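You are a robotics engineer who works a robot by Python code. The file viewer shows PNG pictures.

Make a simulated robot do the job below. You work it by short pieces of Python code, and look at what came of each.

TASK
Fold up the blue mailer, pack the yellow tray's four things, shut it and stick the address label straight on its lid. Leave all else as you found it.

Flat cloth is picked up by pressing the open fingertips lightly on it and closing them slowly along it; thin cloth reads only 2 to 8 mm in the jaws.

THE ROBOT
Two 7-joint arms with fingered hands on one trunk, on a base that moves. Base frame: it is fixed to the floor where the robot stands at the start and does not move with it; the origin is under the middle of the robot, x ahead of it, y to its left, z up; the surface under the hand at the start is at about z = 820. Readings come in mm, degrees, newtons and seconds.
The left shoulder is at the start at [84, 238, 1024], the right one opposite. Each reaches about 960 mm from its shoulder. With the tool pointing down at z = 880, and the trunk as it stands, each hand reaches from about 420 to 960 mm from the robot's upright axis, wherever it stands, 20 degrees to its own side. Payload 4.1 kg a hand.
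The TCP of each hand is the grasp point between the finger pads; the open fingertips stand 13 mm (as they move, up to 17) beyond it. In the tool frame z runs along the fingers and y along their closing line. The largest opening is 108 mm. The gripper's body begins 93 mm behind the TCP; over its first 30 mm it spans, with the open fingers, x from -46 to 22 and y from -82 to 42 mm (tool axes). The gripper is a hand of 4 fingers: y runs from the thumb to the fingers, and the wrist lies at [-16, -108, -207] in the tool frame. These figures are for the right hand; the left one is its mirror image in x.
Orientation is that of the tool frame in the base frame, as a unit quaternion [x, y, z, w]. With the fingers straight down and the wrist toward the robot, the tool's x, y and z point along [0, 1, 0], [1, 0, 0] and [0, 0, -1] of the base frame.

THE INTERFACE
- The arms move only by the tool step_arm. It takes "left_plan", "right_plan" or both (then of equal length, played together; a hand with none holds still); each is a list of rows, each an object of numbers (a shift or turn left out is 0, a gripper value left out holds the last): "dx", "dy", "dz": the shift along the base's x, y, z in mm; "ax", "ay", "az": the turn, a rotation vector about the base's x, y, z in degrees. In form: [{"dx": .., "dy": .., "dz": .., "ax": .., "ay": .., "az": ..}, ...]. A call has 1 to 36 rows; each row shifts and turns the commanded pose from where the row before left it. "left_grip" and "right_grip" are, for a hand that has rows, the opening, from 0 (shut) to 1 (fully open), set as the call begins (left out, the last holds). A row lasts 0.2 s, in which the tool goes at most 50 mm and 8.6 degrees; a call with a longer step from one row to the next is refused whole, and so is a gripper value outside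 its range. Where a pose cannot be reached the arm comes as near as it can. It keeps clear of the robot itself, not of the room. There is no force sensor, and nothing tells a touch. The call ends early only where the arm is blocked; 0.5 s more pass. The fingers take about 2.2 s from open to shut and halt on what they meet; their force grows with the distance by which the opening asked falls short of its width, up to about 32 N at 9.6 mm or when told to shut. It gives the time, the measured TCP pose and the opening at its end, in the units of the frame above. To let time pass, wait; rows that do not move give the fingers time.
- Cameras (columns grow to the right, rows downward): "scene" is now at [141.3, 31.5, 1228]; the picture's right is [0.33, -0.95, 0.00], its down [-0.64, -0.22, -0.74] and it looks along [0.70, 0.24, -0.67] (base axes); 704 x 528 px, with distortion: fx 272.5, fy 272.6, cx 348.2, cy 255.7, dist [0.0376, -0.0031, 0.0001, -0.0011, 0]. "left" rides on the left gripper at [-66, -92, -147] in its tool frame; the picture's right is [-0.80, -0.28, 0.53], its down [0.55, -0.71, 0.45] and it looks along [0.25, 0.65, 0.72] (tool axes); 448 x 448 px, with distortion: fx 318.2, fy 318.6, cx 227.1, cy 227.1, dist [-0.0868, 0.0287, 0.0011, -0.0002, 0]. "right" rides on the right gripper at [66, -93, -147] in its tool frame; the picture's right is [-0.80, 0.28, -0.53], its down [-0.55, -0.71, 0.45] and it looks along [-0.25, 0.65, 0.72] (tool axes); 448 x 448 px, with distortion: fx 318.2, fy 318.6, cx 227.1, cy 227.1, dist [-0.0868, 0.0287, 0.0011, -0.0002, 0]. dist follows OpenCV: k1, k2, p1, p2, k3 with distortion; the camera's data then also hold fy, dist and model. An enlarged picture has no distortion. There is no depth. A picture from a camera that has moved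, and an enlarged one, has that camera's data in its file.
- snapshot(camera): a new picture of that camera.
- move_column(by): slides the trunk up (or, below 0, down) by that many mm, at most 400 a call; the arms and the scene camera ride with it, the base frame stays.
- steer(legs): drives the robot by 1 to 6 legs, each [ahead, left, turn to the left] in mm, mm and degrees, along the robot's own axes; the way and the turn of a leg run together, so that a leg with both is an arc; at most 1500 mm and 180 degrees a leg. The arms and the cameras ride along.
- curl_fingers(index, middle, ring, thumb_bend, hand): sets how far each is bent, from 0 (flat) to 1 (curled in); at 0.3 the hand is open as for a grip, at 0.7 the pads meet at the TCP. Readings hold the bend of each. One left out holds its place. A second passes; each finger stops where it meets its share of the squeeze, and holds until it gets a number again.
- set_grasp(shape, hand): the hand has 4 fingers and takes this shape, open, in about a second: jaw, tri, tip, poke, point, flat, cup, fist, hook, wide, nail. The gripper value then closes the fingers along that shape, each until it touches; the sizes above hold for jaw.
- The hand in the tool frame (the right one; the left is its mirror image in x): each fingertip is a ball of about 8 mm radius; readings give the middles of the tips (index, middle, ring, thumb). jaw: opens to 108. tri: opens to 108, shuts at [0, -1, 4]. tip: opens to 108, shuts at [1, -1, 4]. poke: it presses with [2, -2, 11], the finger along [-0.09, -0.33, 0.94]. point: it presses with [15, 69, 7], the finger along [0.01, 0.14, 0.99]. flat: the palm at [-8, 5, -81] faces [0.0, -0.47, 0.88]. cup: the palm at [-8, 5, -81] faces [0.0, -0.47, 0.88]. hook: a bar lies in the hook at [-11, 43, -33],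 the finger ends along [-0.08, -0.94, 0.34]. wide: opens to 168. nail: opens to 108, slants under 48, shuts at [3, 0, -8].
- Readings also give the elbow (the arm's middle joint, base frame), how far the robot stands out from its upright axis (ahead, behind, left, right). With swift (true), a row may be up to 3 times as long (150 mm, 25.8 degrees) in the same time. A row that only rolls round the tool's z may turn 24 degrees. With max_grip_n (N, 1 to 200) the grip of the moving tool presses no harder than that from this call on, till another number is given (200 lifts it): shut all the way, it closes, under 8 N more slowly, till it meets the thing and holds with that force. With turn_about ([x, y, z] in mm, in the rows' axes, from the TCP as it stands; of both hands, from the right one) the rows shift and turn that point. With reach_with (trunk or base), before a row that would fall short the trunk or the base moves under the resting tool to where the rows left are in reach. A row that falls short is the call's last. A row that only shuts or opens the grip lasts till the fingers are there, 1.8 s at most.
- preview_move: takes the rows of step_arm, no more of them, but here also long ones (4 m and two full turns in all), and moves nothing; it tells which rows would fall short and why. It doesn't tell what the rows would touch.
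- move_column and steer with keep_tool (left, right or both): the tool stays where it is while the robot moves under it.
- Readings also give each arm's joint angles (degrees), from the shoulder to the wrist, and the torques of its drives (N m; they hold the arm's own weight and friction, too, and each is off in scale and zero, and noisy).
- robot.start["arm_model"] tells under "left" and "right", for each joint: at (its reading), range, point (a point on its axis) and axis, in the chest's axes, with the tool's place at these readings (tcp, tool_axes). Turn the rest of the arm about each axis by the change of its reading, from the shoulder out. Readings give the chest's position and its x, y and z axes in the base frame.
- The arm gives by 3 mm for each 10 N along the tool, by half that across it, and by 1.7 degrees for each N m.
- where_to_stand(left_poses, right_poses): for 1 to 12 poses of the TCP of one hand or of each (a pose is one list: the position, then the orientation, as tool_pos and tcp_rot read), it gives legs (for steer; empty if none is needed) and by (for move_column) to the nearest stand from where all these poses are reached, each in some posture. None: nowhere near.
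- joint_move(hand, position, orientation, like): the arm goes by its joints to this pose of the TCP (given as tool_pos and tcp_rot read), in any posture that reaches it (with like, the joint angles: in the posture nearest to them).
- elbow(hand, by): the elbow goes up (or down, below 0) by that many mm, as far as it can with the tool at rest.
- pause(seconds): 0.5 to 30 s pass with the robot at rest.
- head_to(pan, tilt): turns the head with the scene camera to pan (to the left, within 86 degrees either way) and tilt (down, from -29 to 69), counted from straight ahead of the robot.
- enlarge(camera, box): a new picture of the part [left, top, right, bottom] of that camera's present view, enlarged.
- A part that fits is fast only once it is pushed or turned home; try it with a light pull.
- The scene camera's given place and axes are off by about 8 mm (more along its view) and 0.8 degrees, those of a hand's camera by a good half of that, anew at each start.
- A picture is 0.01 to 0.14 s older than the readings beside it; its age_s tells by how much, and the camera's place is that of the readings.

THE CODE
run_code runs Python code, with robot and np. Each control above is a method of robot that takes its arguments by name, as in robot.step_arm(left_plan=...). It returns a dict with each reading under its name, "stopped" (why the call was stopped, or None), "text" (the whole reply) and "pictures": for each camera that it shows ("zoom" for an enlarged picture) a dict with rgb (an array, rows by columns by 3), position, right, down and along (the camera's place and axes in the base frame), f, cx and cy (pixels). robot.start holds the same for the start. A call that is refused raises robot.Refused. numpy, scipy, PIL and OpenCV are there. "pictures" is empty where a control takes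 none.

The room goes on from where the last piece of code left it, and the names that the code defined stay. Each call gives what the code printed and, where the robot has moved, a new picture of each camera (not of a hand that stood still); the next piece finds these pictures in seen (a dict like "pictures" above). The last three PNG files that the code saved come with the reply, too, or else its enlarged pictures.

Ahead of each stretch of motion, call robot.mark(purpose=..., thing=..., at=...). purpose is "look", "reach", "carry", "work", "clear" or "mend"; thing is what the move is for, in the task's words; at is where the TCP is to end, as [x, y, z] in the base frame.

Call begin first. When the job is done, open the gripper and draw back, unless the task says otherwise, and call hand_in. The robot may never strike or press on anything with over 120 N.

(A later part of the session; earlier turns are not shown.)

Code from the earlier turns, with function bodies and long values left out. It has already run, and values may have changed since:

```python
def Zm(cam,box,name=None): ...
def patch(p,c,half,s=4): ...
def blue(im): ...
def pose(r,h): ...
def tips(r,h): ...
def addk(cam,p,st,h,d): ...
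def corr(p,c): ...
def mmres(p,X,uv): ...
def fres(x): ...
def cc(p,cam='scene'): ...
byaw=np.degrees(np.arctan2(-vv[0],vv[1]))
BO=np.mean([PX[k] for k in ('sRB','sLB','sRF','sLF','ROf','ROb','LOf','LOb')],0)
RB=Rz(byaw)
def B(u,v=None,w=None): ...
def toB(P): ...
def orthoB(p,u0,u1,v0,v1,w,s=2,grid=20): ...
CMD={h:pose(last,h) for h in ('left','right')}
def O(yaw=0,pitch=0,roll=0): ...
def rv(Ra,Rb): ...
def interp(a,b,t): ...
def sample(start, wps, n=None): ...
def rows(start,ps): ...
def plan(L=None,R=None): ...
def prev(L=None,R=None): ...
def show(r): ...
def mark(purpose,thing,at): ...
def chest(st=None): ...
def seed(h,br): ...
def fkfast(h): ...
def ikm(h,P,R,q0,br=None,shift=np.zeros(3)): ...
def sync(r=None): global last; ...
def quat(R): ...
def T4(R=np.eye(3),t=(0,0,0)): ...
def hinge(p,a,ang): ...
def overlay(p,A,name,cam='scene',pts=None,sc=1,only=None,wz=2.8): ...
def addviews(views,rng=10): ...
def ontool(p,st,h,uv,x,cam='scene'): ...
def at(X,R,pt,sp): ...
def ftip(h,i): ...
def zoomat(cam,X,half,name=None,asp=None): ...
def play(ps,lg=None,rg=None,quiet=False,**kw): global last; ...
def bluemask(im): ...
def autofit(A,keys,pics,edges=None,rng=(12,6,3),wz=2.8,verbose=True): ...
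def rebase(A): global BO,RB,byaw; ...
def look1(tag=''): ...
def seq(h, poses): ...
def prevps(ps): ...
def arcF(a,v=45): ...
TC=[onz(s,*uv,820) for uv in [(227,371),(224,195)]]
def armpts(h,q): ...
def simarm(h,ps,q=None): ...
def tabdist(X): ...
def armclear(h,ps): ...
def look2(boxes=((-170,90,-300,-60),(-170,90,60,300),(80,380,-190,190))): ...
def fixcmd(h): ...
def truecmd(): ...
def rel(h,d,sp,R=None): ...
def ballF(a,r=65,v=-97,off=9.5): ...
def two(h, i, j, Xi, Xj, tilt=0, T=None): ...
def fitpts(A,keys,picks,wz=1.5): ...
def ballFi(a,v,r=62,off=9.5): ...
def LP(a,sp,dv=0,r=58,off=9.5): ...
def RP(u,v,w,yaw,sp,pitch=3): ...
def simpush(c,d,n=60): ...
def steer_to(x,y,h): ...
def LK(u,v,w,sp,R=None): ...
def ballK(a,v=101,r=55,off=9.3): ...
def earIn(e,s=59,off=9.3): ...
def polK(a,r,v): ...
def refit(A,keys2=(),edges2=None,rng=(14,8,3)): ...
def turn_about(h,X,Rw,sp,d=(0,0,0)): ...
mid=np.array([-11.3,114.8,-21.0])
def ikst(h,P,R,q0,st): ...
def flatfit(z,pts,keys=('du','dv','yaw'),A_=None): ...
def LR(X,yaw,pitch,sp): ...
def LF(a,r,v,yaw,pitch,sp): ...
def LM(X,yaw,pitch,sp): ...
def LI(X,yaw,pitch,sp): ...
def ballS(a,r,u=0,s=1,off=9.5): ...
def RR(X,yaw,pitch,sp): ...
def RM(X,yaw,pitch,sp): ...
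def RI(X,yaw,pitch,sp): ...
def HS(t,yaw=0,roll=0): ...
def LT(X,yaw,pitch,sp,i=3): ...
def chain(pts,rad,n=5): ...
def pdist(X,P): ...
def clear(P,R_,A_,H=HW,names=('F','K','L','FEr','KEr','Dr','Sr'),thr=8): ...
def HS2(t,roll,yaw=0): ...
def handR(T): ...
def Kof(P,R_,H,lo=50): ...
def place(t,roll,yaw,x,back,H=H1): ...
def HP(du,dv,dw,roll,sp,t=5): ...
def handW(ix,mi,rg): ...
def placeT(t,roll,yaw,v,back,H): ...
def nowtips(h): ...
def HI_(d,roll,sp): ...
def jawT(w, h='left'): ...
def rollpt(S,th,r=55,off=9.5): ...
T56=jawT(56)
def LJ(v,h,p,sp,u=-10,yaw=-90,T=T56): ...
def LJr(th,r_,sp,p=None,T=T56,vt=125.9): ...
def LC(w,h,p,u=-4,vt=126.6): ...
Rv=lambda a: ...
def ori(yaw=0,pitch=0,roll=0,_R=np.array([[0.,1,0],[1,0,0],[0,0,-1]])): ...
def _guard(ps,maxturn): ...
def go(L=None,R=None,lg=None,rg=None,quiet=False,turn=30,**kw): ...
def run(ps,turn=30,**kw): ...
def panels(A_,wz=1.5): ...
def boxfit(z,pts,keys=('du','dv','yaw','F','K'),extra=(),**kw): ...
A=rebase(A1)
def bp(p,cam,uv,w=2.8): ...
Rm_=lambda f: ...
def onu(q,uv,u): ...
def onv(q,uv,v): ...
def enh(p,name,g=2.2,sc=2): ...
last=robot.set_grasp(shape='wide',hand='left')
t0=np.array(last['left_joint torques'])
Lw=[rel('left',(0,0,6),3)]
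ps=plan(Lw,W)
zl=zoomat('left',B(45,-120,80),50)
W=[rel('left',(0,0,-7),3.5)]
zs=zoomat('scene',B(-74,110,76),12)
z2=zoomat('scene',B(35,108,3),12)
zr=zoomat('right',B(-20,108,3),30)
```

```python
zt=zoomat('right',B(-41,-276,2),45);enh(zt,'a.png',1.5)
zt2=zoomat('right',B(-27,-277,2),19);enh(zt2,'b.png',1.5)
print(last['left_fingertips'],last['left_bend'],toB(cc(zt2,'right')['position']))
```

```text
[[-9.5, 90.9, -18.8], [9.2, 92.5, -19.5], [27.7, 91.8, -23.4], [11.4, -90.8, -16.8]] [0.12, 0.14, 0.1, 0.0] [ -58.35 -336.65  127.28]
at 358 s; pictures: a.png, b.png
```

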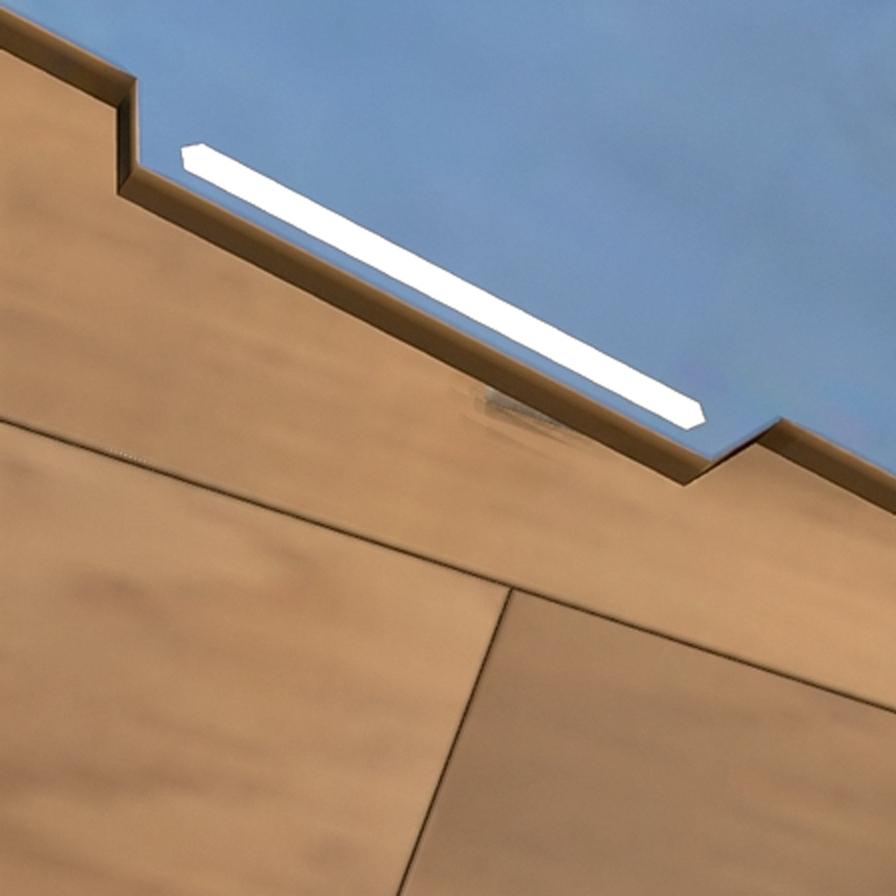

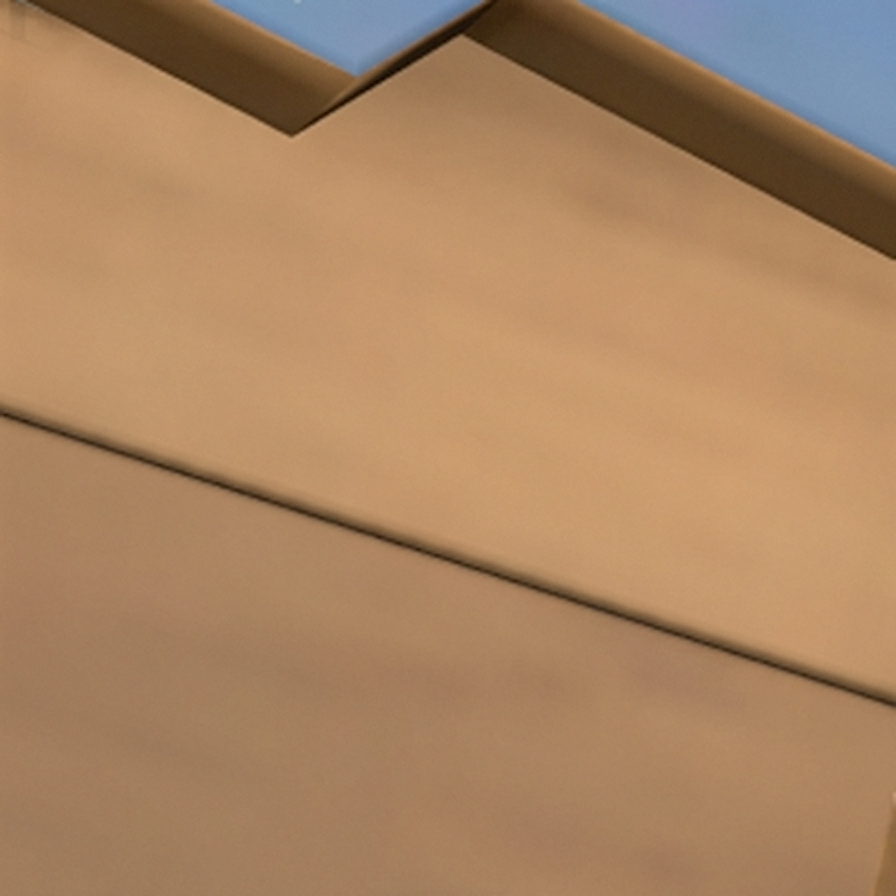

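```python
def LT(X,yaw,p,sp,roll=0): return (B(*X),O(yaw,p,roll),sp)
Lw=[LT((-6,103,0),-90,12,14),LT((-12,104,40),-90,9,24),LT((-28,100,104),-90,2,28)]
Rw_=[RR((40,-117,84),90,15,16),RR((44,-125,102),90,12,26),RM((24,-180,96),90,4,42),RM((24,-215,50),90,2,42),RM((24,-218,18),90,2,26)]
ps=plan(Lw,Rw_);print(len(ps['right']),armclear('right',ps['right']),armclear('left',ps['left']),prev(Lw,Rw_)[1][:60])
mark('reach','blue mailer: right flap (to pin it) and right ears',Rw_[-1][0])
go(L=Lw,R=Rw_)
zs=zoomat('scene',B(20,-40,60),130);overlay(zs,A,'a.png',sc=1.5)
```

```text
7 (196, array([ 27.,  74., -37., 106., 108., -59., -59.])) (187, array([ 59.,  48., -54., 111.,  97., -66., -33.])) every row is in reach
left fingertips at the last pose, as n
t 359.5 stopped None
  left B [-27.8  99.6 103. ] err [ 0.2 -0.4 -1. ] [-0.2 -0.1  0.4] wide 165.7 q [65, 51, -61, 113, 100, -60, -32]
     tips [[-36.7, 9.4, 125.2], [-18.0, 8.0, 126.0], [0.5, 9.0, 129.9], [-18.8, 189.9, 115.6]]
  right B [  14.3 -332.8   -4.7] err [ 1.6 -0.8  2.3] [ 0.1  0.  -0. ] flat 0.0 q [45, 82, -64, 106, 120, -47, -66]
     tips [[2.0, -230.3, 25.6], [25.8, -219.1, 20.7], [49.0, -229.1, 24.1], [0.8, -281.0, 27.1]]
  elbows [-252.  467.  314.] [-240. -596.  352.]
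at 360 s; pictures: scene, right, left, a.png
```

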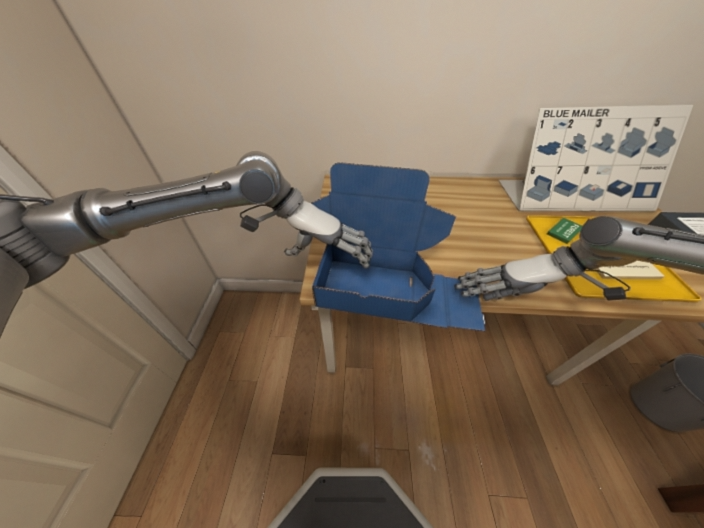

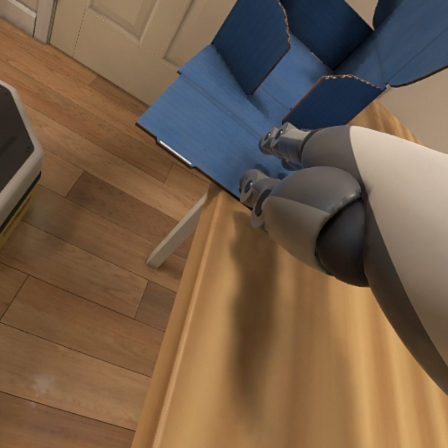

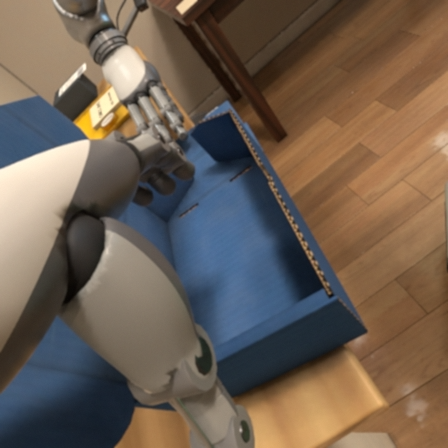

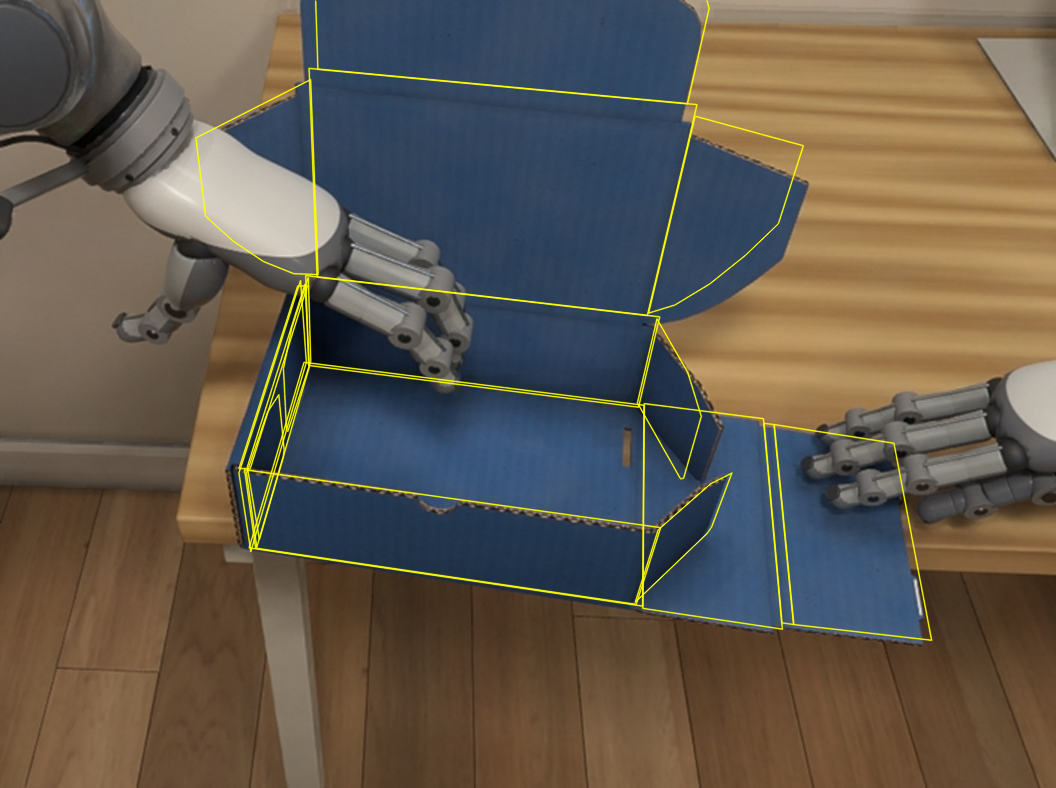

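```python
z1=zoomat('scene',B(10,-150,40),60,'a.png');z2=zoomat('scene',B(60,-120,160),60,'b.png');z3=zoomat('scene',B(0,100,40),60,'c.png')
```

```text
at 360 s; pictures: a.png, b.png, c.png
```

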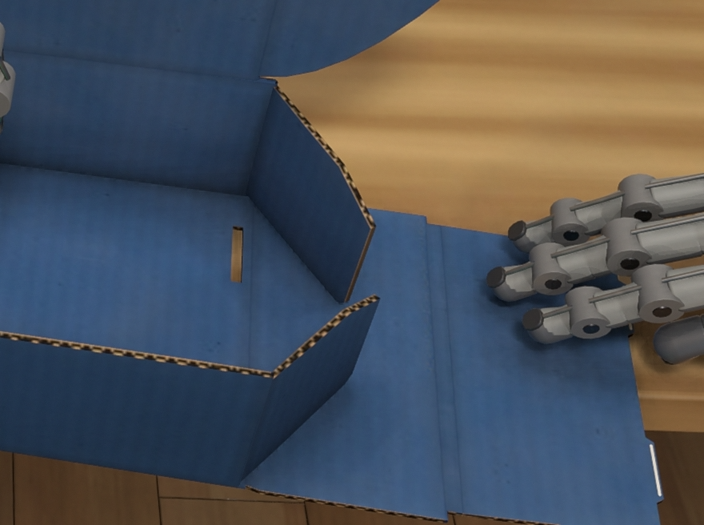

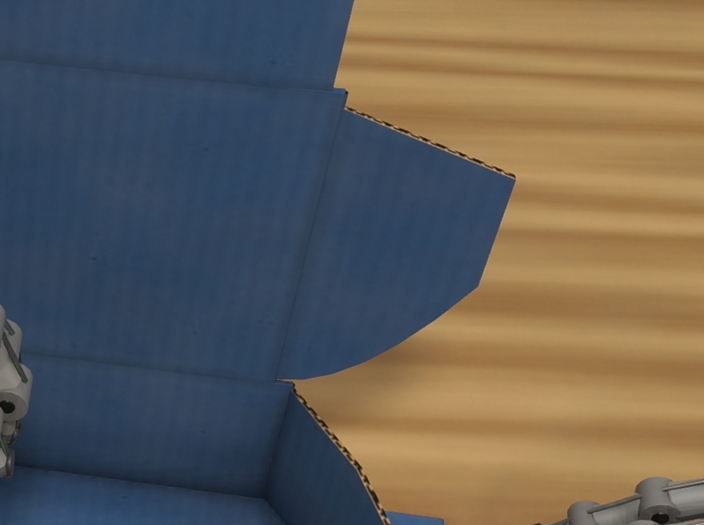

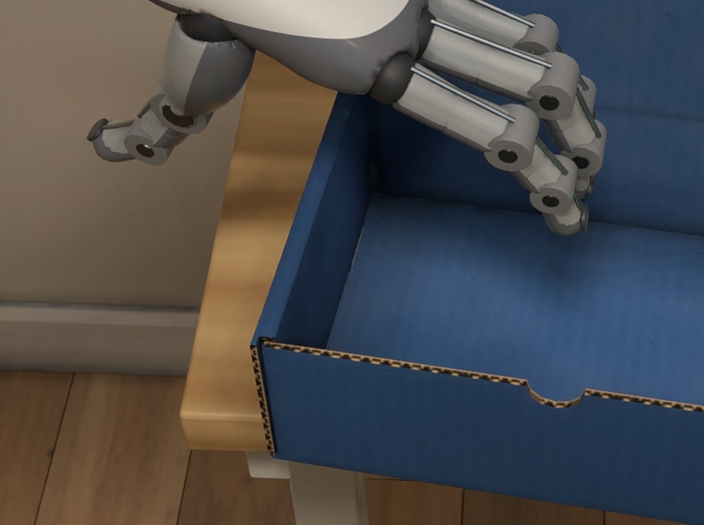

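```python
picks=[(z1,'scene','Sr',1,(446,519)),(z1,'scene','Sr',2,(426,216)),(z1,'scene','Sr',0,(247,488)),(z1,'scene','F',1,(274,375)),(z1,'scene','K',1,(274,80)),
(z1,'scene','KEr',3,(373,226)),(z1,'scene','KEr',2,(347,300)),(z1,'scene','FEr',3,(378,297)),
(z2,'scene','L',1,(346,91)),(z2,'scene','Dr',5,(515,178)),(z2,'scene','Dr',4,(479,286)),(z3,'scene','F',2,(263,342)),(z3,'scene','Sl',1,(254,347)),(z3,'scene','Sl',0,(271,453))]
A2=fitpts({**A,'K':90},['du','dv','yaw','F','K','L','Dr','KEr','FEr','Sl'],picks)
Pn=panels(A2)
for n in ['KEr','FEr','Dr','L']: print(n,Pn[n].round(0).tolist())
```

```text
{'du': 0.2, 'dv': 3.9, 'yaw': -0.7, 'F': 90.0, 'K': 91.1, 'L': -0.5, 'Dr': -0.8, 'KEr': 53.1, 'FEr': 52.3, 'Sl': 90.2} [ 0.   0.2 -0.6  0.3 -0.7 -0.1 -1.2 -0.3  0.7  0.   0.4 -0.3 -0.3  0.6  0.6 -0.9  0.2 -0.   0.4  0.  -0.7  0.   0.4  0.5  0.2 -1.3  0.5  1.5]
KEr [[75.0, -109.0, 4.0], [19.0, -151.0, 3.0], [17.0, -152.0, 7.0], [16.0, -152.0, 60.0], [36.0, -138.0, 73.0], [74.0, -109.0, 76.0]]
FEr [[-78.0, -108.0, 4.0], [-23.0, -151.0, 4.0], [-21.0, -153.0, 8.0], [-21.0, -153.0, 61.0], [-40.0, -137.0, 73.0], [-78.0, -108.0, 76.0]]
Dr [[74.0, -102.0, 81.0], [74.0, -118.0, 86.0], [74.0, -137.0, 101.0], [74.0, -155.0, 122.0], [74.0, -169.0, 144.0], [73.0, -169.0, 198.0], [73.0, -102.0, 222.0]]
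L [[74.0, -102.0, 79.0], [73.0, -102.0, 229.0], [75.0, 108.0, 229.0], [76.0, 108.0, 79.0]]
at 360 s; pictures: none, as the robot has not moved
```

```python
A=rebase(A2);A.update(Tl=81,Il=99,Dl=29)
print(BO,byaw)
Lw=[LT((-24,40,106),-90,0,45),LT((-13,-95,100),-90,0,45),LT((-12,-122,84),-90,0,28),LT((-12,-124,66),-90,0,18)]
Rw_=[RM((26,-222,12),90,2,6),RM((26,-222,1),90,2,3)]
ps=plan(Lw,Rw_);print(len(ps['right']),armclear('left',ps['left']),prev(Lw,Rw_)[1][:60])
mark('reach','blue mailer: right ears',Lw[-1][0])
go(L=Lw,R=Rw_,lg=0.48)
zs=zoomat('scene',B(0,-130,50),60);overlay(zs,A,'a.png',sc=1.5,only=['FEr','KEr'],pts=tips(last,'left'))
```

```text
[276.96 630.14 820.  ] 3.734785711198618
7 (273, array([ 71.,  22., -70.,  98.,  83., -57., -16.])) every row is in reach
left fingertips at the last pose, as n
t 361.4 stopped None
  left B [ -11.4 -125.2   65.1] err [ 0.6 -1.2 -0.9] [-0.2  0.1  0. ] wide 85.8 q [72, 22, -71, 99, 83, -56, -15]
     tips [[-20.7, -173.5, 61.5], [-1.8, -172.8, 61.1], [15.2, -173.5, 65.2], [-5.7, -73.4, 62.0]]
  right B [  16.5 -334.4  -21.8] err [1.8 1.6 2.2] [ 1.  -0.2 -0.1] flat 0.0 q [43, 81, -64, 106, 121, -45, -67]
     tips [[4.8, -230.9, 10.9], [28.1, -219.3, 7.9], [51.0, -230.3, 9.9], [2.9, -283.1, 10.8]]
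  elbows [-161.  290.  280.] [-232. -602.  346.]
at 361 s; pictures: scene, right, left, a.png
```

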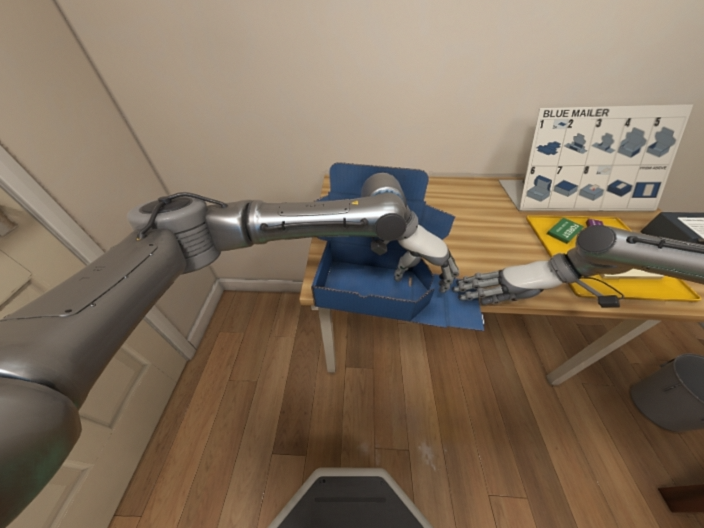

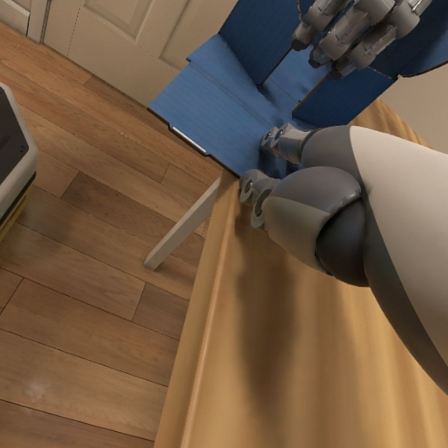

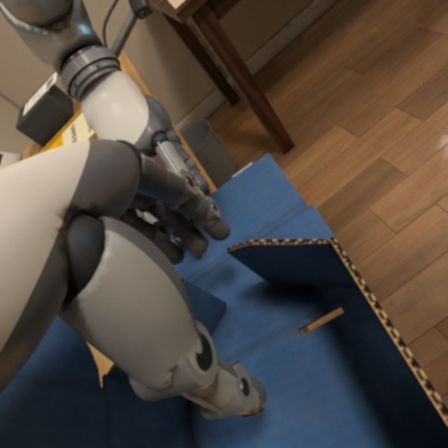

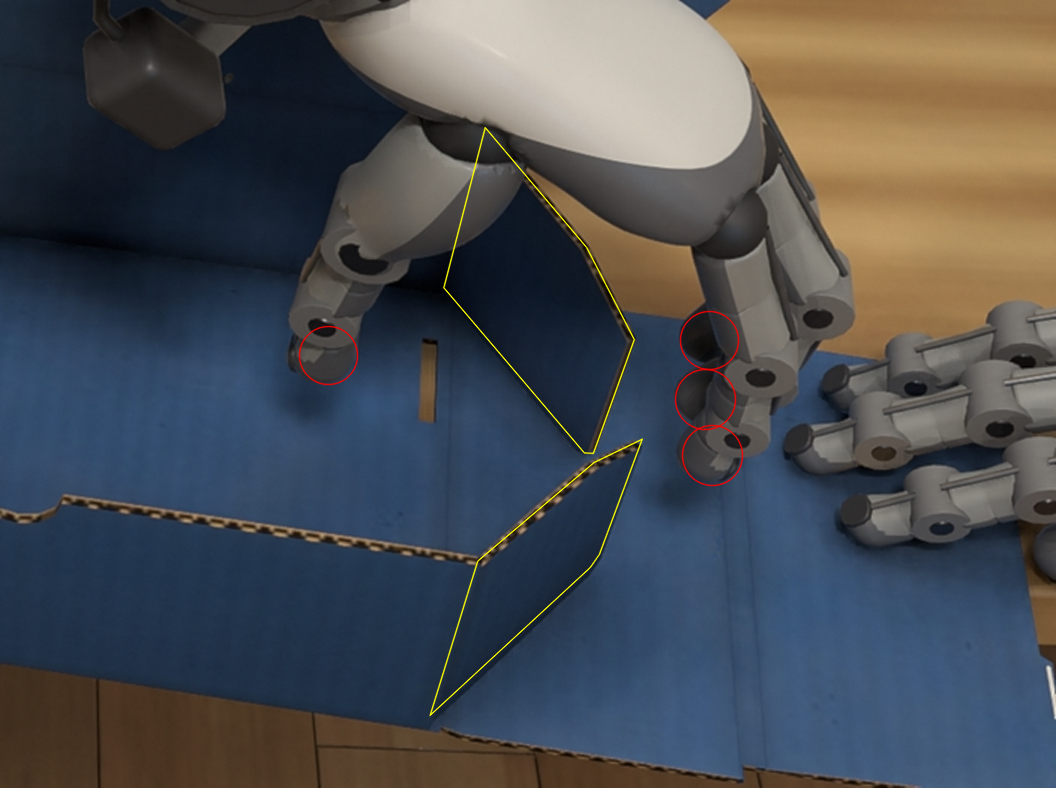

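```python
Lw=[LT((-10,-122,32),-90,0,30),LT((-9.5,-112,25),-90,0,14),LT((-9,-52,22),-90,0,20),LT((-9,-44,18),-90,0,9),LT((-9,-44,9.5),-90,0,5)]
mark('work','blue mailer: fold both right ears in and hold them',Lw[-1][0])
go(L=Lw)
zs=zoomat('scene',B(0,-90,50),75);overlay(zs,A,'a.png',sc=1.5,only=['floor','F','Sr'],pts=tips(last,'left'))
```

```text
t 363.5 stopped None
  left B [ -8.9 -45.3  15.7] err [ 0.1 -1.3  6.2] [-0.4 -0.2  0. ] wide 81.2 q [66, 30, -72, 101, 85, -54, -24]
     tips [[-18.2, -93.6, 12.2], [0.1, -94.3, 11.9], [17.7, -93.6, 16.1], [-2.3, 3.5, 12.7]]
  right B [  17.1 -332.6  -20. ] err [2.4 3.4 4. ] [ 1.4 -0.3 -0.1] flat 0.0 q [43, 81, -64, 105, 121, -45, -68]
     tips [[4.3, -229.9, 12.0], [28.9, -218.6, 8.6], [52.2, -230.0, 12.9], [3.5, -281.5, 12.9]]
  elbows [-193.  345.  256.] [-234. -603.  346.]
at 364 s; pictures: scene, left, a.png
```

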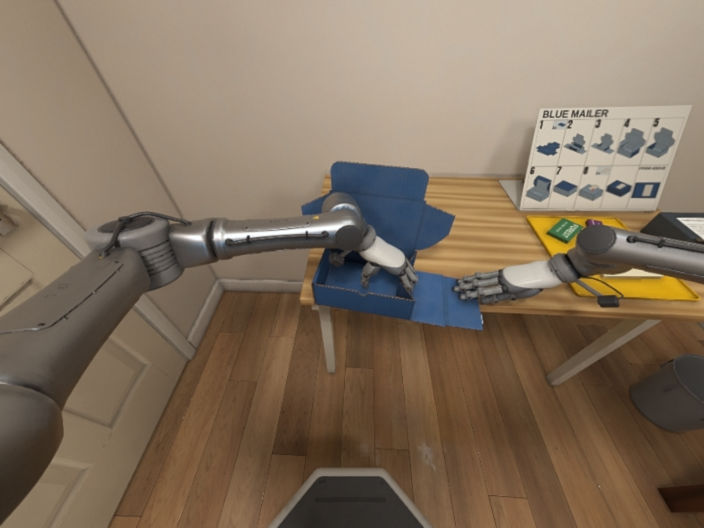

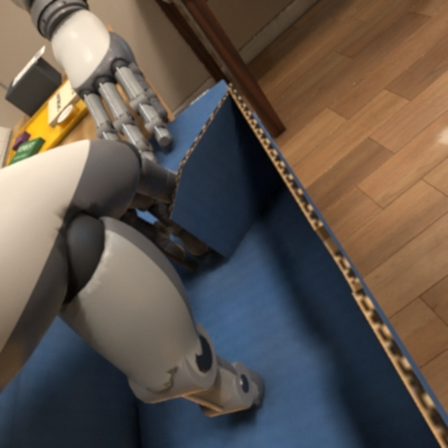

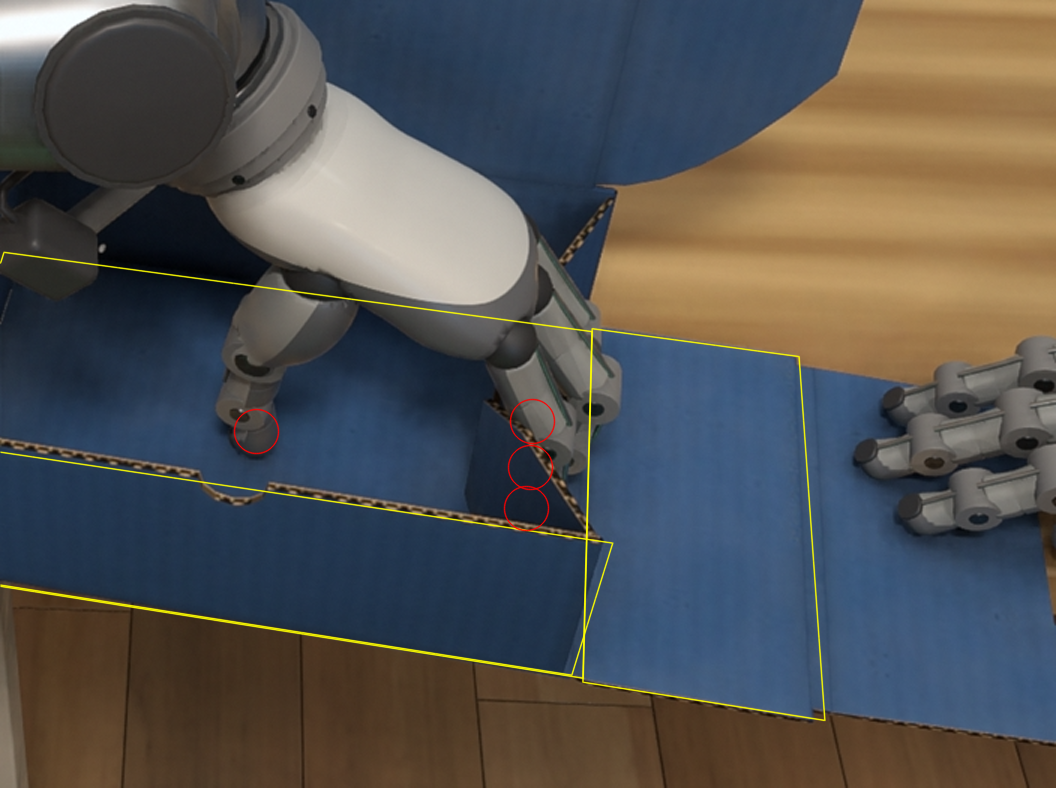

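```python
print(toB(np.c_[np.array(TC)[:,:2],np.full(3,820)]).round())
W=[RM((24,-224,26),90,4,20),RM((-40,-285,34),90,20,45),RM((-54,-305,5),90,33,35),RM((-54,-298,-20),90,40,30)]
for a,r,p,u,sp in [(-4,135,40,-54,35),(8,128,40,-53,24),(22,105,36,-50,28),(38,80,30,-47,26),(55,66,22,-42,22),(75,62,15,-38,18),(96,62,10,-36,14)]:
    W.append(RM(ballS(a,r,u,-1),90,p,sp))
ps=plan(None,W);print(len(ps['right']),armclear('right',ps['right']),prev(None,W)[1][:160])
o=simarm('right',ps['right']);print([(toB(p[5]).round().tolist(),round(tabdist(p[5]))) for q,p in o[::2]])
```

```text
[[ -64.  160.    0.]
 [ 530.  242.    0.]
 [  91. -946.    0.]]
16 (79, array([ 12.,  59., -17., 124.,  92., -67., -40.])) every row is in reach
right fingertips at the last pose, as now bent (base frame): [[227.0, 497.0, 887.0], [250.0, 510.0, 885.0], [274.0, 501.0, 887.0], [228.0,
[([29.0, -459.0, 194.0], 194), ([-28.0, -547.0, 141.0], 153), ([-49.0, -593.0, 40.0], 96), ([-49.0, -567.0, -20.0], 84), ([-48.0, -535.0, 9.0], 79), ([-44.0, -488.0, 74.0], 100), ([-37.0, -433.0, 146.0], 155), ([-32.0, -390.0, 193.0], 198)]
at 364 s; pictures: scene
```

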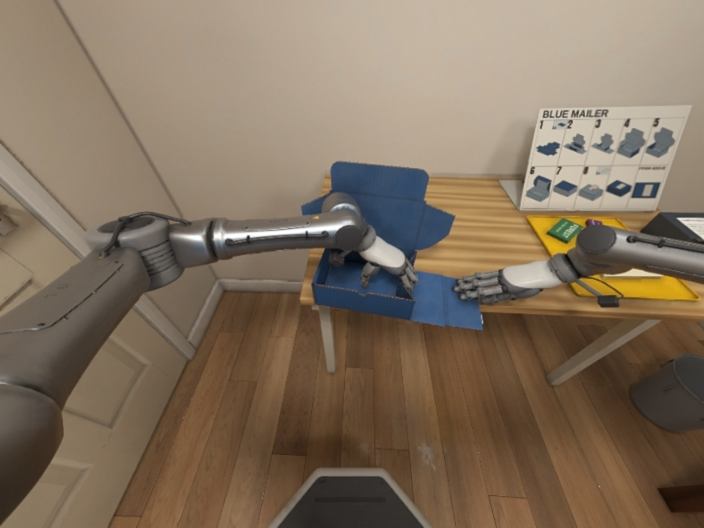

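```python
W=[RM((24,-224,26),90,4,20),RM((-40,-285,34),84,20,45),RM((-54,-305,6),81,33,35),RM((-54,-298,-20),81,40,26)]
for a,r,p,u,y,sp in [(-4,135,40,-54,81,35),(8,128,40,-53,81,22),(22,105,36,-50,82,28),(38,80,30,-47,85,26),(55,66,22,-42,88,22),(75,62,15,-38,90,16),(96,62,10,-36,90,12)]:
    W.append(RM(ballS(a,r,u,-1),y,p,sp))
ps=plan(None,W);print(len(ps['right']),armclear('right',ps['right']))
mark('work','blue mailer: raise the right side wall',W[-1][0])
go(R=W,turn=45)
zs=zoomat('scene',B(0,-90,70),85,'a.png')
```

```text
17 (121, array([ 12.,  58., -16., 124.,  92., -67., -40.]))
t 367.5 stopped None
  left B [ -7.9 -42.5  15.6] err [1.1 1.5 6.1] [-0.8 -0.3  0.2] wide 70.4 q [66, 31, -71, 101, 86, -53, -24]
     tips [[-16.5, -86.5, 12.3], [1.6, -83.5, 12.3], [19.8, -88.5, 15.9], [-3.1, 3.6, 13.4]]
  right B [ -46.4 -230.7   24.8] err [ 0.9 -2.3  1.3] [ 0.9 -0.1 -0.1] flat 0.0 q [30, 79, -46, 125, 106, -41, -46]
     tips [[-59.2, -133.1, 70.0], [-35.5, -125.8, 62.1], [-11.3, -133.2, 70.6], [-59.9, -184.4, 64.1]]
  elbows [-192.  349.  254.] [-259. -614.  306.]
at 368 s; pictures: scene, right, left, a.png
```

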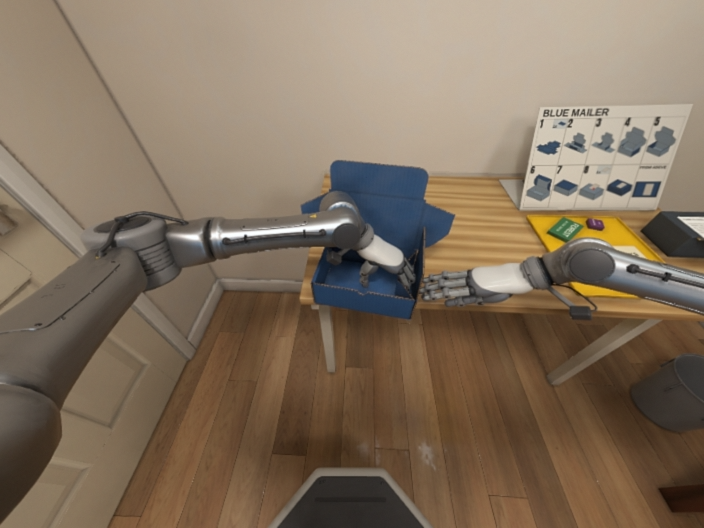

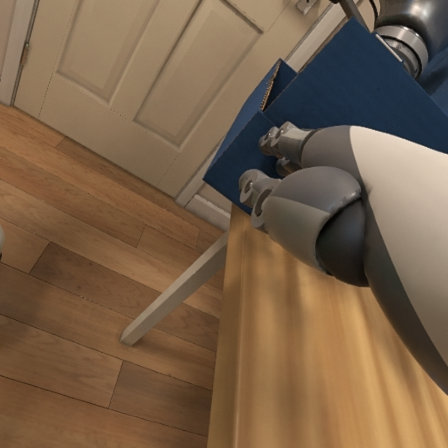

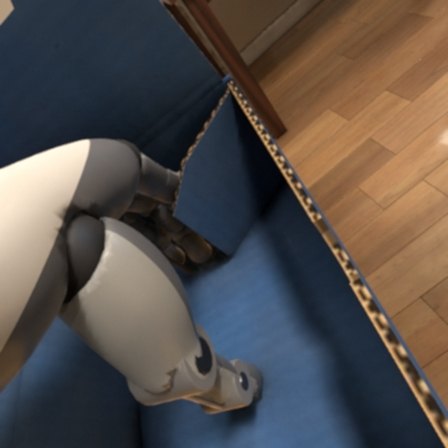

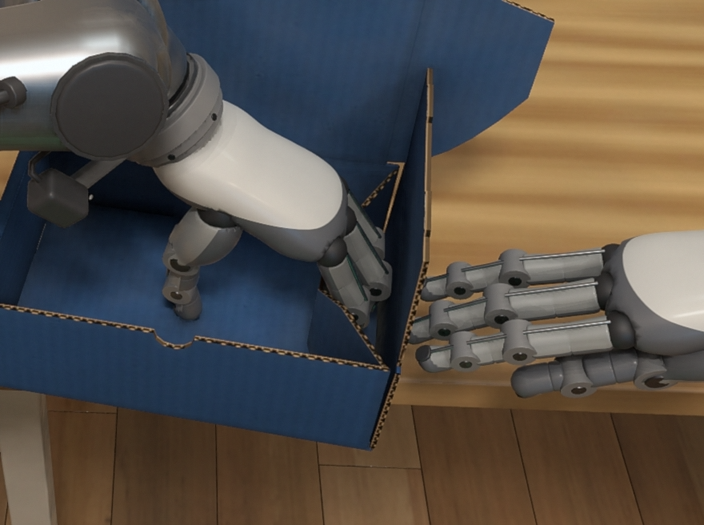

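```python
Th=tips(last,'left')[3];Rw=O(-90,6)@O(-90,0).T
l1=turn_about('left',Th,Rw,6,(0,-15,1))
l2=(l1[0]+RB@np.array([0,-3,14.]),l1[1],12);l3=LT((-9,-60,86),-90,4,32)
Lw=[l1,l2,l3]
Rw_=[RM(ballS(70,62,-38,-1),90,15,24),RM(ballS(36,80,-42,-1),88,22,34),RM((-36,-272,70),88,27,48),LT((-35,-356,45),88,36,48)]
pl=sample(CMD['left'],[l1],4)+sample(l1[:2],[l2],1)+sample(l2[:2],[l3],3)
pr=sample(CMD['right'],Rw_,8)
ps={'left':pl,'right':pr};print(armclear('right',pr),armclear('left',pl),prevps(ps)[:60])
for P,R_ in pr: print(toB(P+R_@mid).round(),end=' ')
mark('clear','blue mailer: right ears and wall',Rw_[-1][0])
run(ps,lg=0.66)
last=robot.set_grasp(shape='jaw',hand='right');show(last)
zs=zoomat('scene',B(0,-90,70),85,'a.png')
```

```text
(147, array([ -0.,  52.,  13., 100., 123., -83., -71.])) (210, array([ 67.,  30., -63., 103.,  88., -59., -22.])) every row is in reach
left fingertips at the last pose, as n
[ -37. -134.   60.] [ -38. -150.   55.] [ -40. -171.   47.] [ -41. -196.   44.] [ -39. -229.   56.] [ -37. -263.   67.] [ -30. -273.   95.] [ -21. -276.  129.] t 369.6 stopped None
  left B [-10.1 -60.3  85.8] err [-1.1 -0.3 -0.2] [-0.3  0.3  0.2] wide 109.5 q [70, 32, -67, 104, 90, -55, -21]
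     tips [[-18.7, -119.6, 85.6], [0.3, -123.5, 87.5], [17.0, -124.1, 90.9], [-2.5, 3.2, 80.3]]
  right B [ -35.2 -354.7   44.9] err [-0.2  1.3 -0.1] [-0.1  0.1 -0. ] flat 0.0 q [2, 74, -11, 97, 147, -66, -89]
     tips [[-45.5, -284.9, 127.1], [-19.9, -274.7, 129.3], [2.4, -286.9, 127.5], [-47.8, -328.9, 100.1]]
  elbows [-179.  356.  284.] [-348. -635.  257.]
t 370.5 stopped None
  left B [-10.  -60.5  85.6] err [-1.  -0.5 -0.4] [-0.1  0.4  0.2] wide 109.5 q [70, 32, -67, 104, 90, -55, -21]
     tips [[-18.7, -119.8, 85.2], [0.4, -123.8, 87.0], [17.1, -124.4, 90.4], [-2.4, 3.0, 80.4]]
  right B [ -35.2 -354.3   44.6] err [-0.2  1.7 -0.4] [-0.1  0.1 -0. ] jaw 107.8 q [3, 74, -11, 97, 147, -66, -89]
     tips [[-41.3, -301.8, 77.5], [-23.0, -297.9, 80.2], [-5.2, -304.0, 82.6], [-29.4, -397.9, 9.2]]
at 371 s; pictures: scene, right, left, a.png
```

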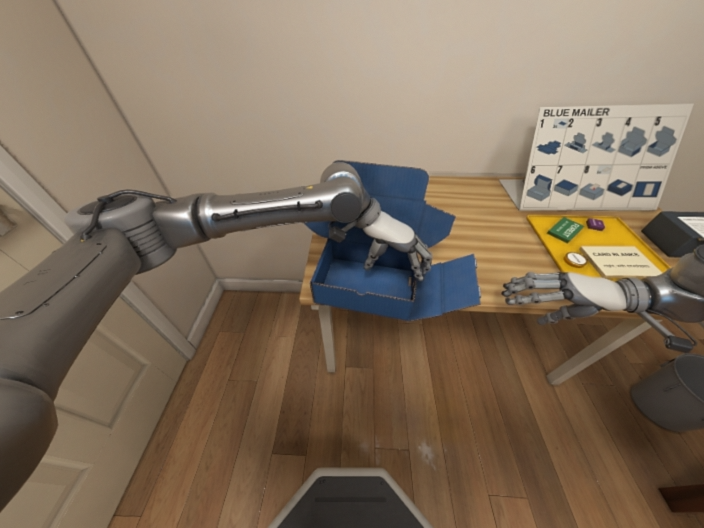

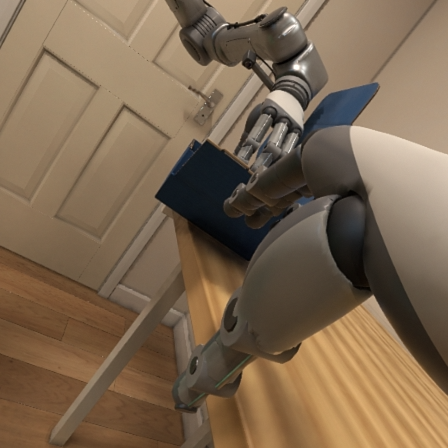

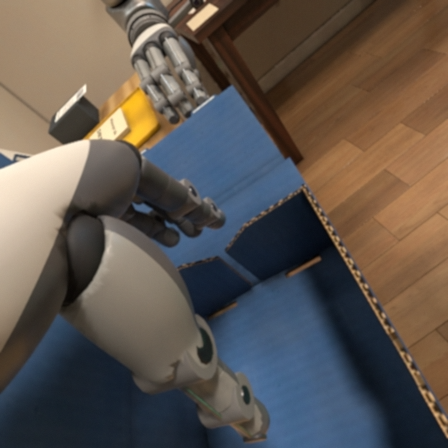

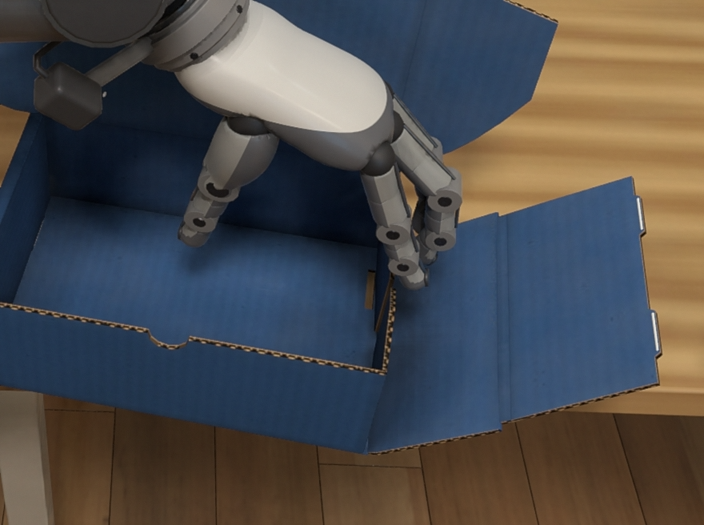

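```python
z1=zoomat('scene',B(0,-160,50),60,'a.png');z3=zoomat('scene',B(0,100,40),60,'c.png');overlay(z1,{**A,'Sr':33,'FEr':88,'KEr':88},'b.png',sc=1.5)
```

```text
at 371 s; pictures: a.png, c.png, b.png
```

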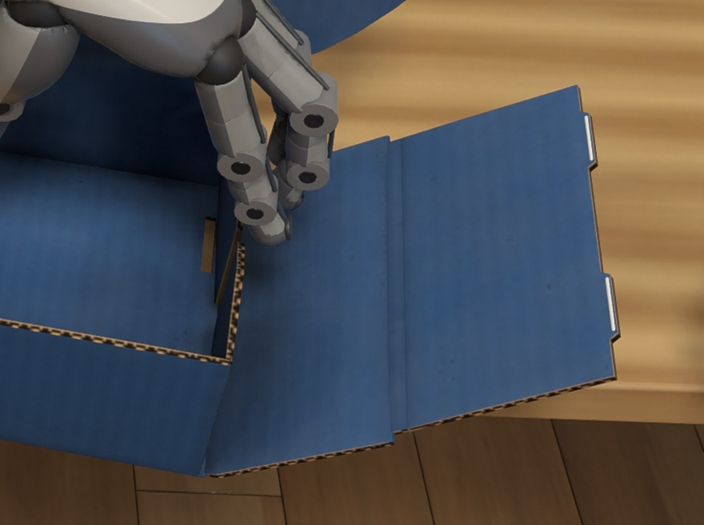

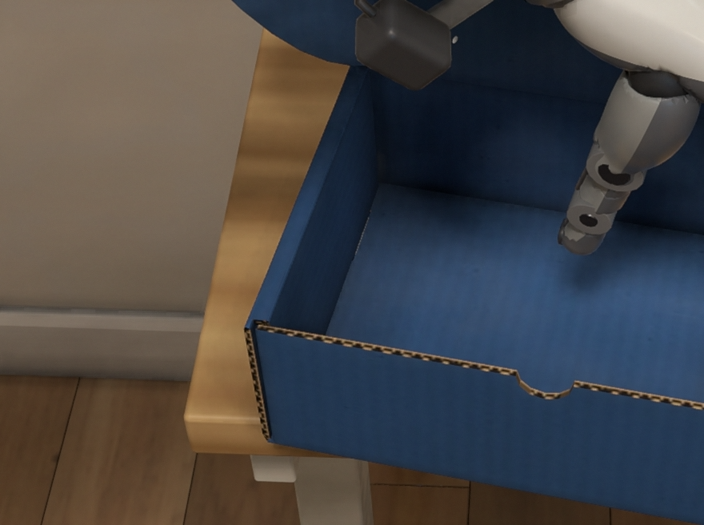

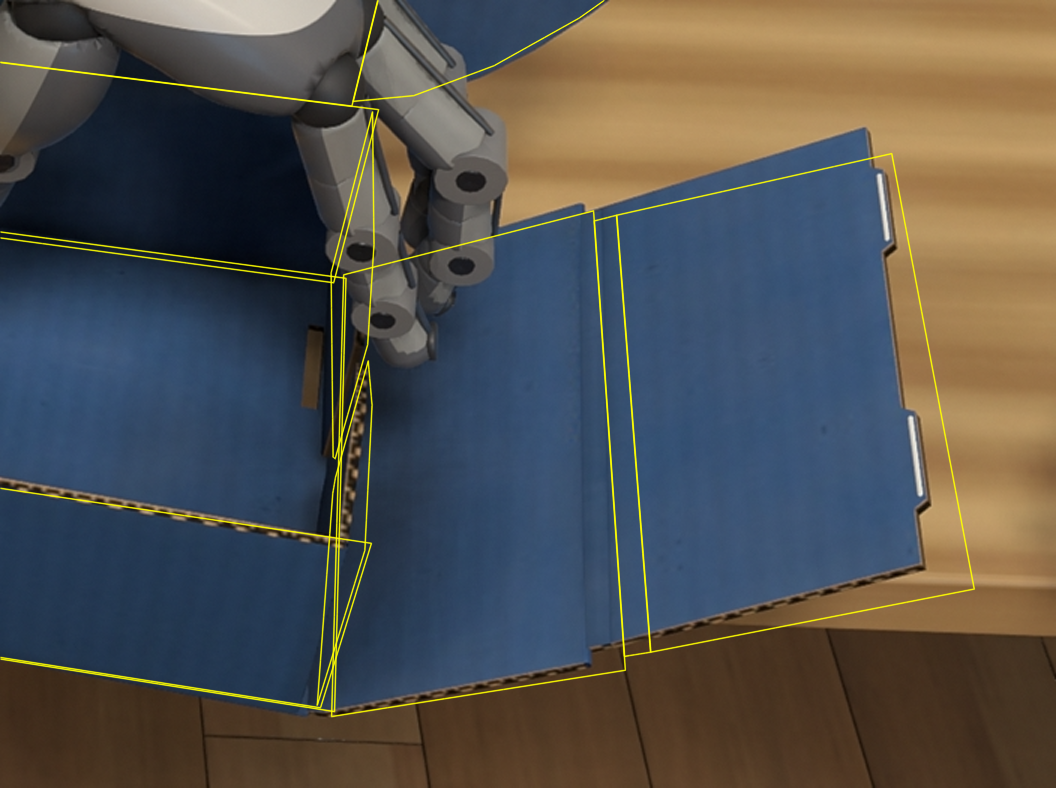

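```python
picks=[(z1,'scene','Sr',1,(393,442)),(z1,'scene','Sr',2,(388,137)),(z1,'scene','Sr',0,(208,475)),(z1,'scene','F',1,(229,361)),(z1,'scene','Ir',1,(613,378)),(z1,'scene','Ir',2,(578,86)),
(z3,'scene','F',2,(258,327)),(z3,'scene','Sl',1,(248,329)),(z3,'scene','Sl',0,(267,438))]
A2=fitpts({**A,'Sr':35,'FEr':88,'KEr':88},['du','dv','yaw','F','Sr','Ir','Sl'],picks)
print(T56)
def RJ(v,h,p,sp,u=4,yaw=90,T=None):   # right jaw, middle tip at (u,-v,h)
    T=jawT(56,'right') if T is None else T
    return at(B(u,-v,h),O(yaw,p),T[1],sp)
def RJr(th,r_,sp,p=None,vt=125.9,u=4,S=90):
    T=jawT(56,'right');v,h=rollpt(S,th,r_);g=np.linalg.norm((T[1]-T[3])[1:])
    if p is None: p=np.degrees(np.arccos(min(1,(vt-v)/g)))
    return RJ(v,h,p,sp,u=u)
def RC(w,h,p,u=4,vt=126.6,sp=10):
    T=jawT(w,'right');R_=O(90,p);P=B(u,0,h)-R_@T[1];P=P+RB[:,1]*(-vt-toB(P+R_@T[3])[1]);return (P,R_,sp)
for th in (35,48,62,76,90,105,120,130):
    w=RJr(th,55,10);print(th,toB(w[0]+jawT(56,'right')@w[1].T)[[1,3]].round().tolist(),np.degrees(np.arcsin((RB.T@w[1])[1,2])).round())
```

```text
{'du': 4.1, 'dv': 3.8, 'yaw': -2.1, 'F': 90.1, 'Sr': 37.5, 'Ir': 3.4, 'Sl': 90.3} [-0.   0.   0.3  0.  -1.3  0.6 -0.2  0.2  1.1 -0.8  0.2 -0.2 -0.2 -0.3  0.2 -1.  -0.1  1.1]
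[[ -9.    35.48   4.  ]
 [ 10.    36.     4.  ]
 [ 28.    36.     0.  ]
 [  3.15 -35.96   2.48]]
35 [[4.0, -90.0, 136.0], [-3.0, -127.0, 74.0]] 60.0
48 [[4.0, -79.0, 129.0], [-3.0, -127.0, 75.0]] 49.0
62 [[4.0, -69.0, 119.0], [-3.0, -127.0, 77.0]] 37.0
76 [[4.0, -61.0, 107.0], [-3.0, -127.0, 77.0]] 25.0
90 [[4.0, -56.0, 93.0], [-3.0, -126.0, 76.0]] 15.0
105 [[4.0, -55.0, 78.0], [-3.0, -126.0, 66.0]] 11.0
120 [[4.0, -58.0, 63.0], [-3.0, -126.0, 41.0]] 19.0
130 [[4.0, -62.0, 54.0], [-3.0, -127.0, 22.0]] 27.0
at 371 s; pictures: none, as the robot has not moved
```

```python
A=rebase(A2);print(BO,byaw)
Lw=[LT((-10,-40,92),-90,2,22),LT((-8,25,78),-90,0,45),LT((-6,40,45),-90,0,36),LT((-6,40,18),-90,0,24),LT((-6,40,10),-90,0,7)]
v,h=rollpt(38,2,55,off=19)
Rw_=[RJ(v+25,h+2,48,20,u=-8),RJ(v,h,54,10,u=4)]
ps=plan(Lw,Rw_);print(len(ps['right']),armclear('right',ps['right']),armclear('left',ps['left']),prev(Lw,Rw_)[1][:100])
o=simarm('right',ps['right']);print([(toB(p[5]).round().tolist(),round(tabdist(p[5]))) for q,p in o[::2]])
T=jawT(56,'right');print([toB(P+R_@T[3]).round().tolist() for P,R_ in ps['right']])
```

```text
[280.82 634.2  820.  ] 1.6518747920575167
7 (86, array([  5.,  34.,  15.,  98., 122., -85., -70.])) (217, array([ 60.,  37., -64., 100.,  92., -60., -38.])) every row is in reach
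left fingertips at the last pose, as now bent (base frame): [[268.0, 615.0, 82
[([-8.0, -557.0, 139.0], 150), ([-3.0, -527.0, 119.0], 128), ([3.0, -507.0, 99.0], 106), ([10.0, -492.0, 81.0], 86)]
[[-21.0, -368.0, 22.0], [-19.0, -348.0, 23.0], [-17.0, -328.0, 23.0], [-14.0, -309.0, 23.0], [-10.0, -299.0, 21.0], [-7.0, -290.0, 19.0], [-3.0, -280.0, 17.0]]
at 371 s; pictures: scene
```

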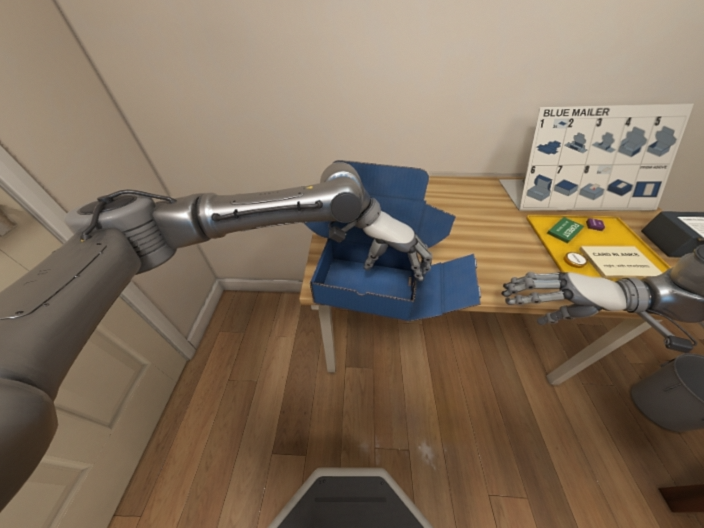

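```python
Rw_=[RJ(v+25,h+3,45,20,u=-10),RJ(v,h,50,10,u=0)]
mark('reach','blue mailer: floor (left) and right flap (right)',Rw_[-1][0])
go(L=Lw,R=Rw_,lg=0.36,rg=0.52)
W=[]
for S,th,p,sp in [(40,2,51,14),(50,3,52,26),(60,8,50,28),(70,17,46,28),(78,23,41,28),(84,28,36,24),(90,36,33,20),(90,48,29,16),(90,62,25,16),(90,76,21,15),(90,90,14,14)]:
    W.append(RJ(*rollpt(S,th,55),p,sp,u=4))
ps=plan(None,W);print(len(ps['right']),armclear('right',ps['right']),prev(None,W)[1][:100])
zs=zoomat('scene',B(0,-90,70),110);overlay(zs,A,'a.png',sc=1.5,only=['floor','F','Sr','Ir'],pts=tips(last,'right'))
```

```text
t 372.6 stopped None
  left B [-6.2 37.6 15.9] err [-0.2 -2.4  5.9] [-0.2  0.   0.3] wide 59.6 q [64, 39, -68, 101, 94, -57, -36]
     tips [[-14.8, 0.4, 12.1], [2.8, 0.6, 12.4], [21.0, -0.8, 16.4], [-2.5, 75.9, 12.7]]
  right B [  -8.8 -263.    49.4] err [ 1.2 -0.3  0.3] [-0.   0.3  0.4] jaw 56.9 q [6, 58, -7, 98, 143, -66, -84]
     tips [[-17.5, -236.1, 73.4], [0.5, -236.9, 74.4], [17.7, -238.6, 76.6], [-4.9, -284.5, 19.3]]
  elbows [-234.  388.  264.] [-311. -598.  160.]
11 (108, array([ 31.,  47., -26., 123.,  82., -67., -21.])) every row is in reach
right fingertips at the last pose, as now bent (base frame): [[268.0, 578.0, 9
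at 373 s; pictures: scene, right, left, a.png
```

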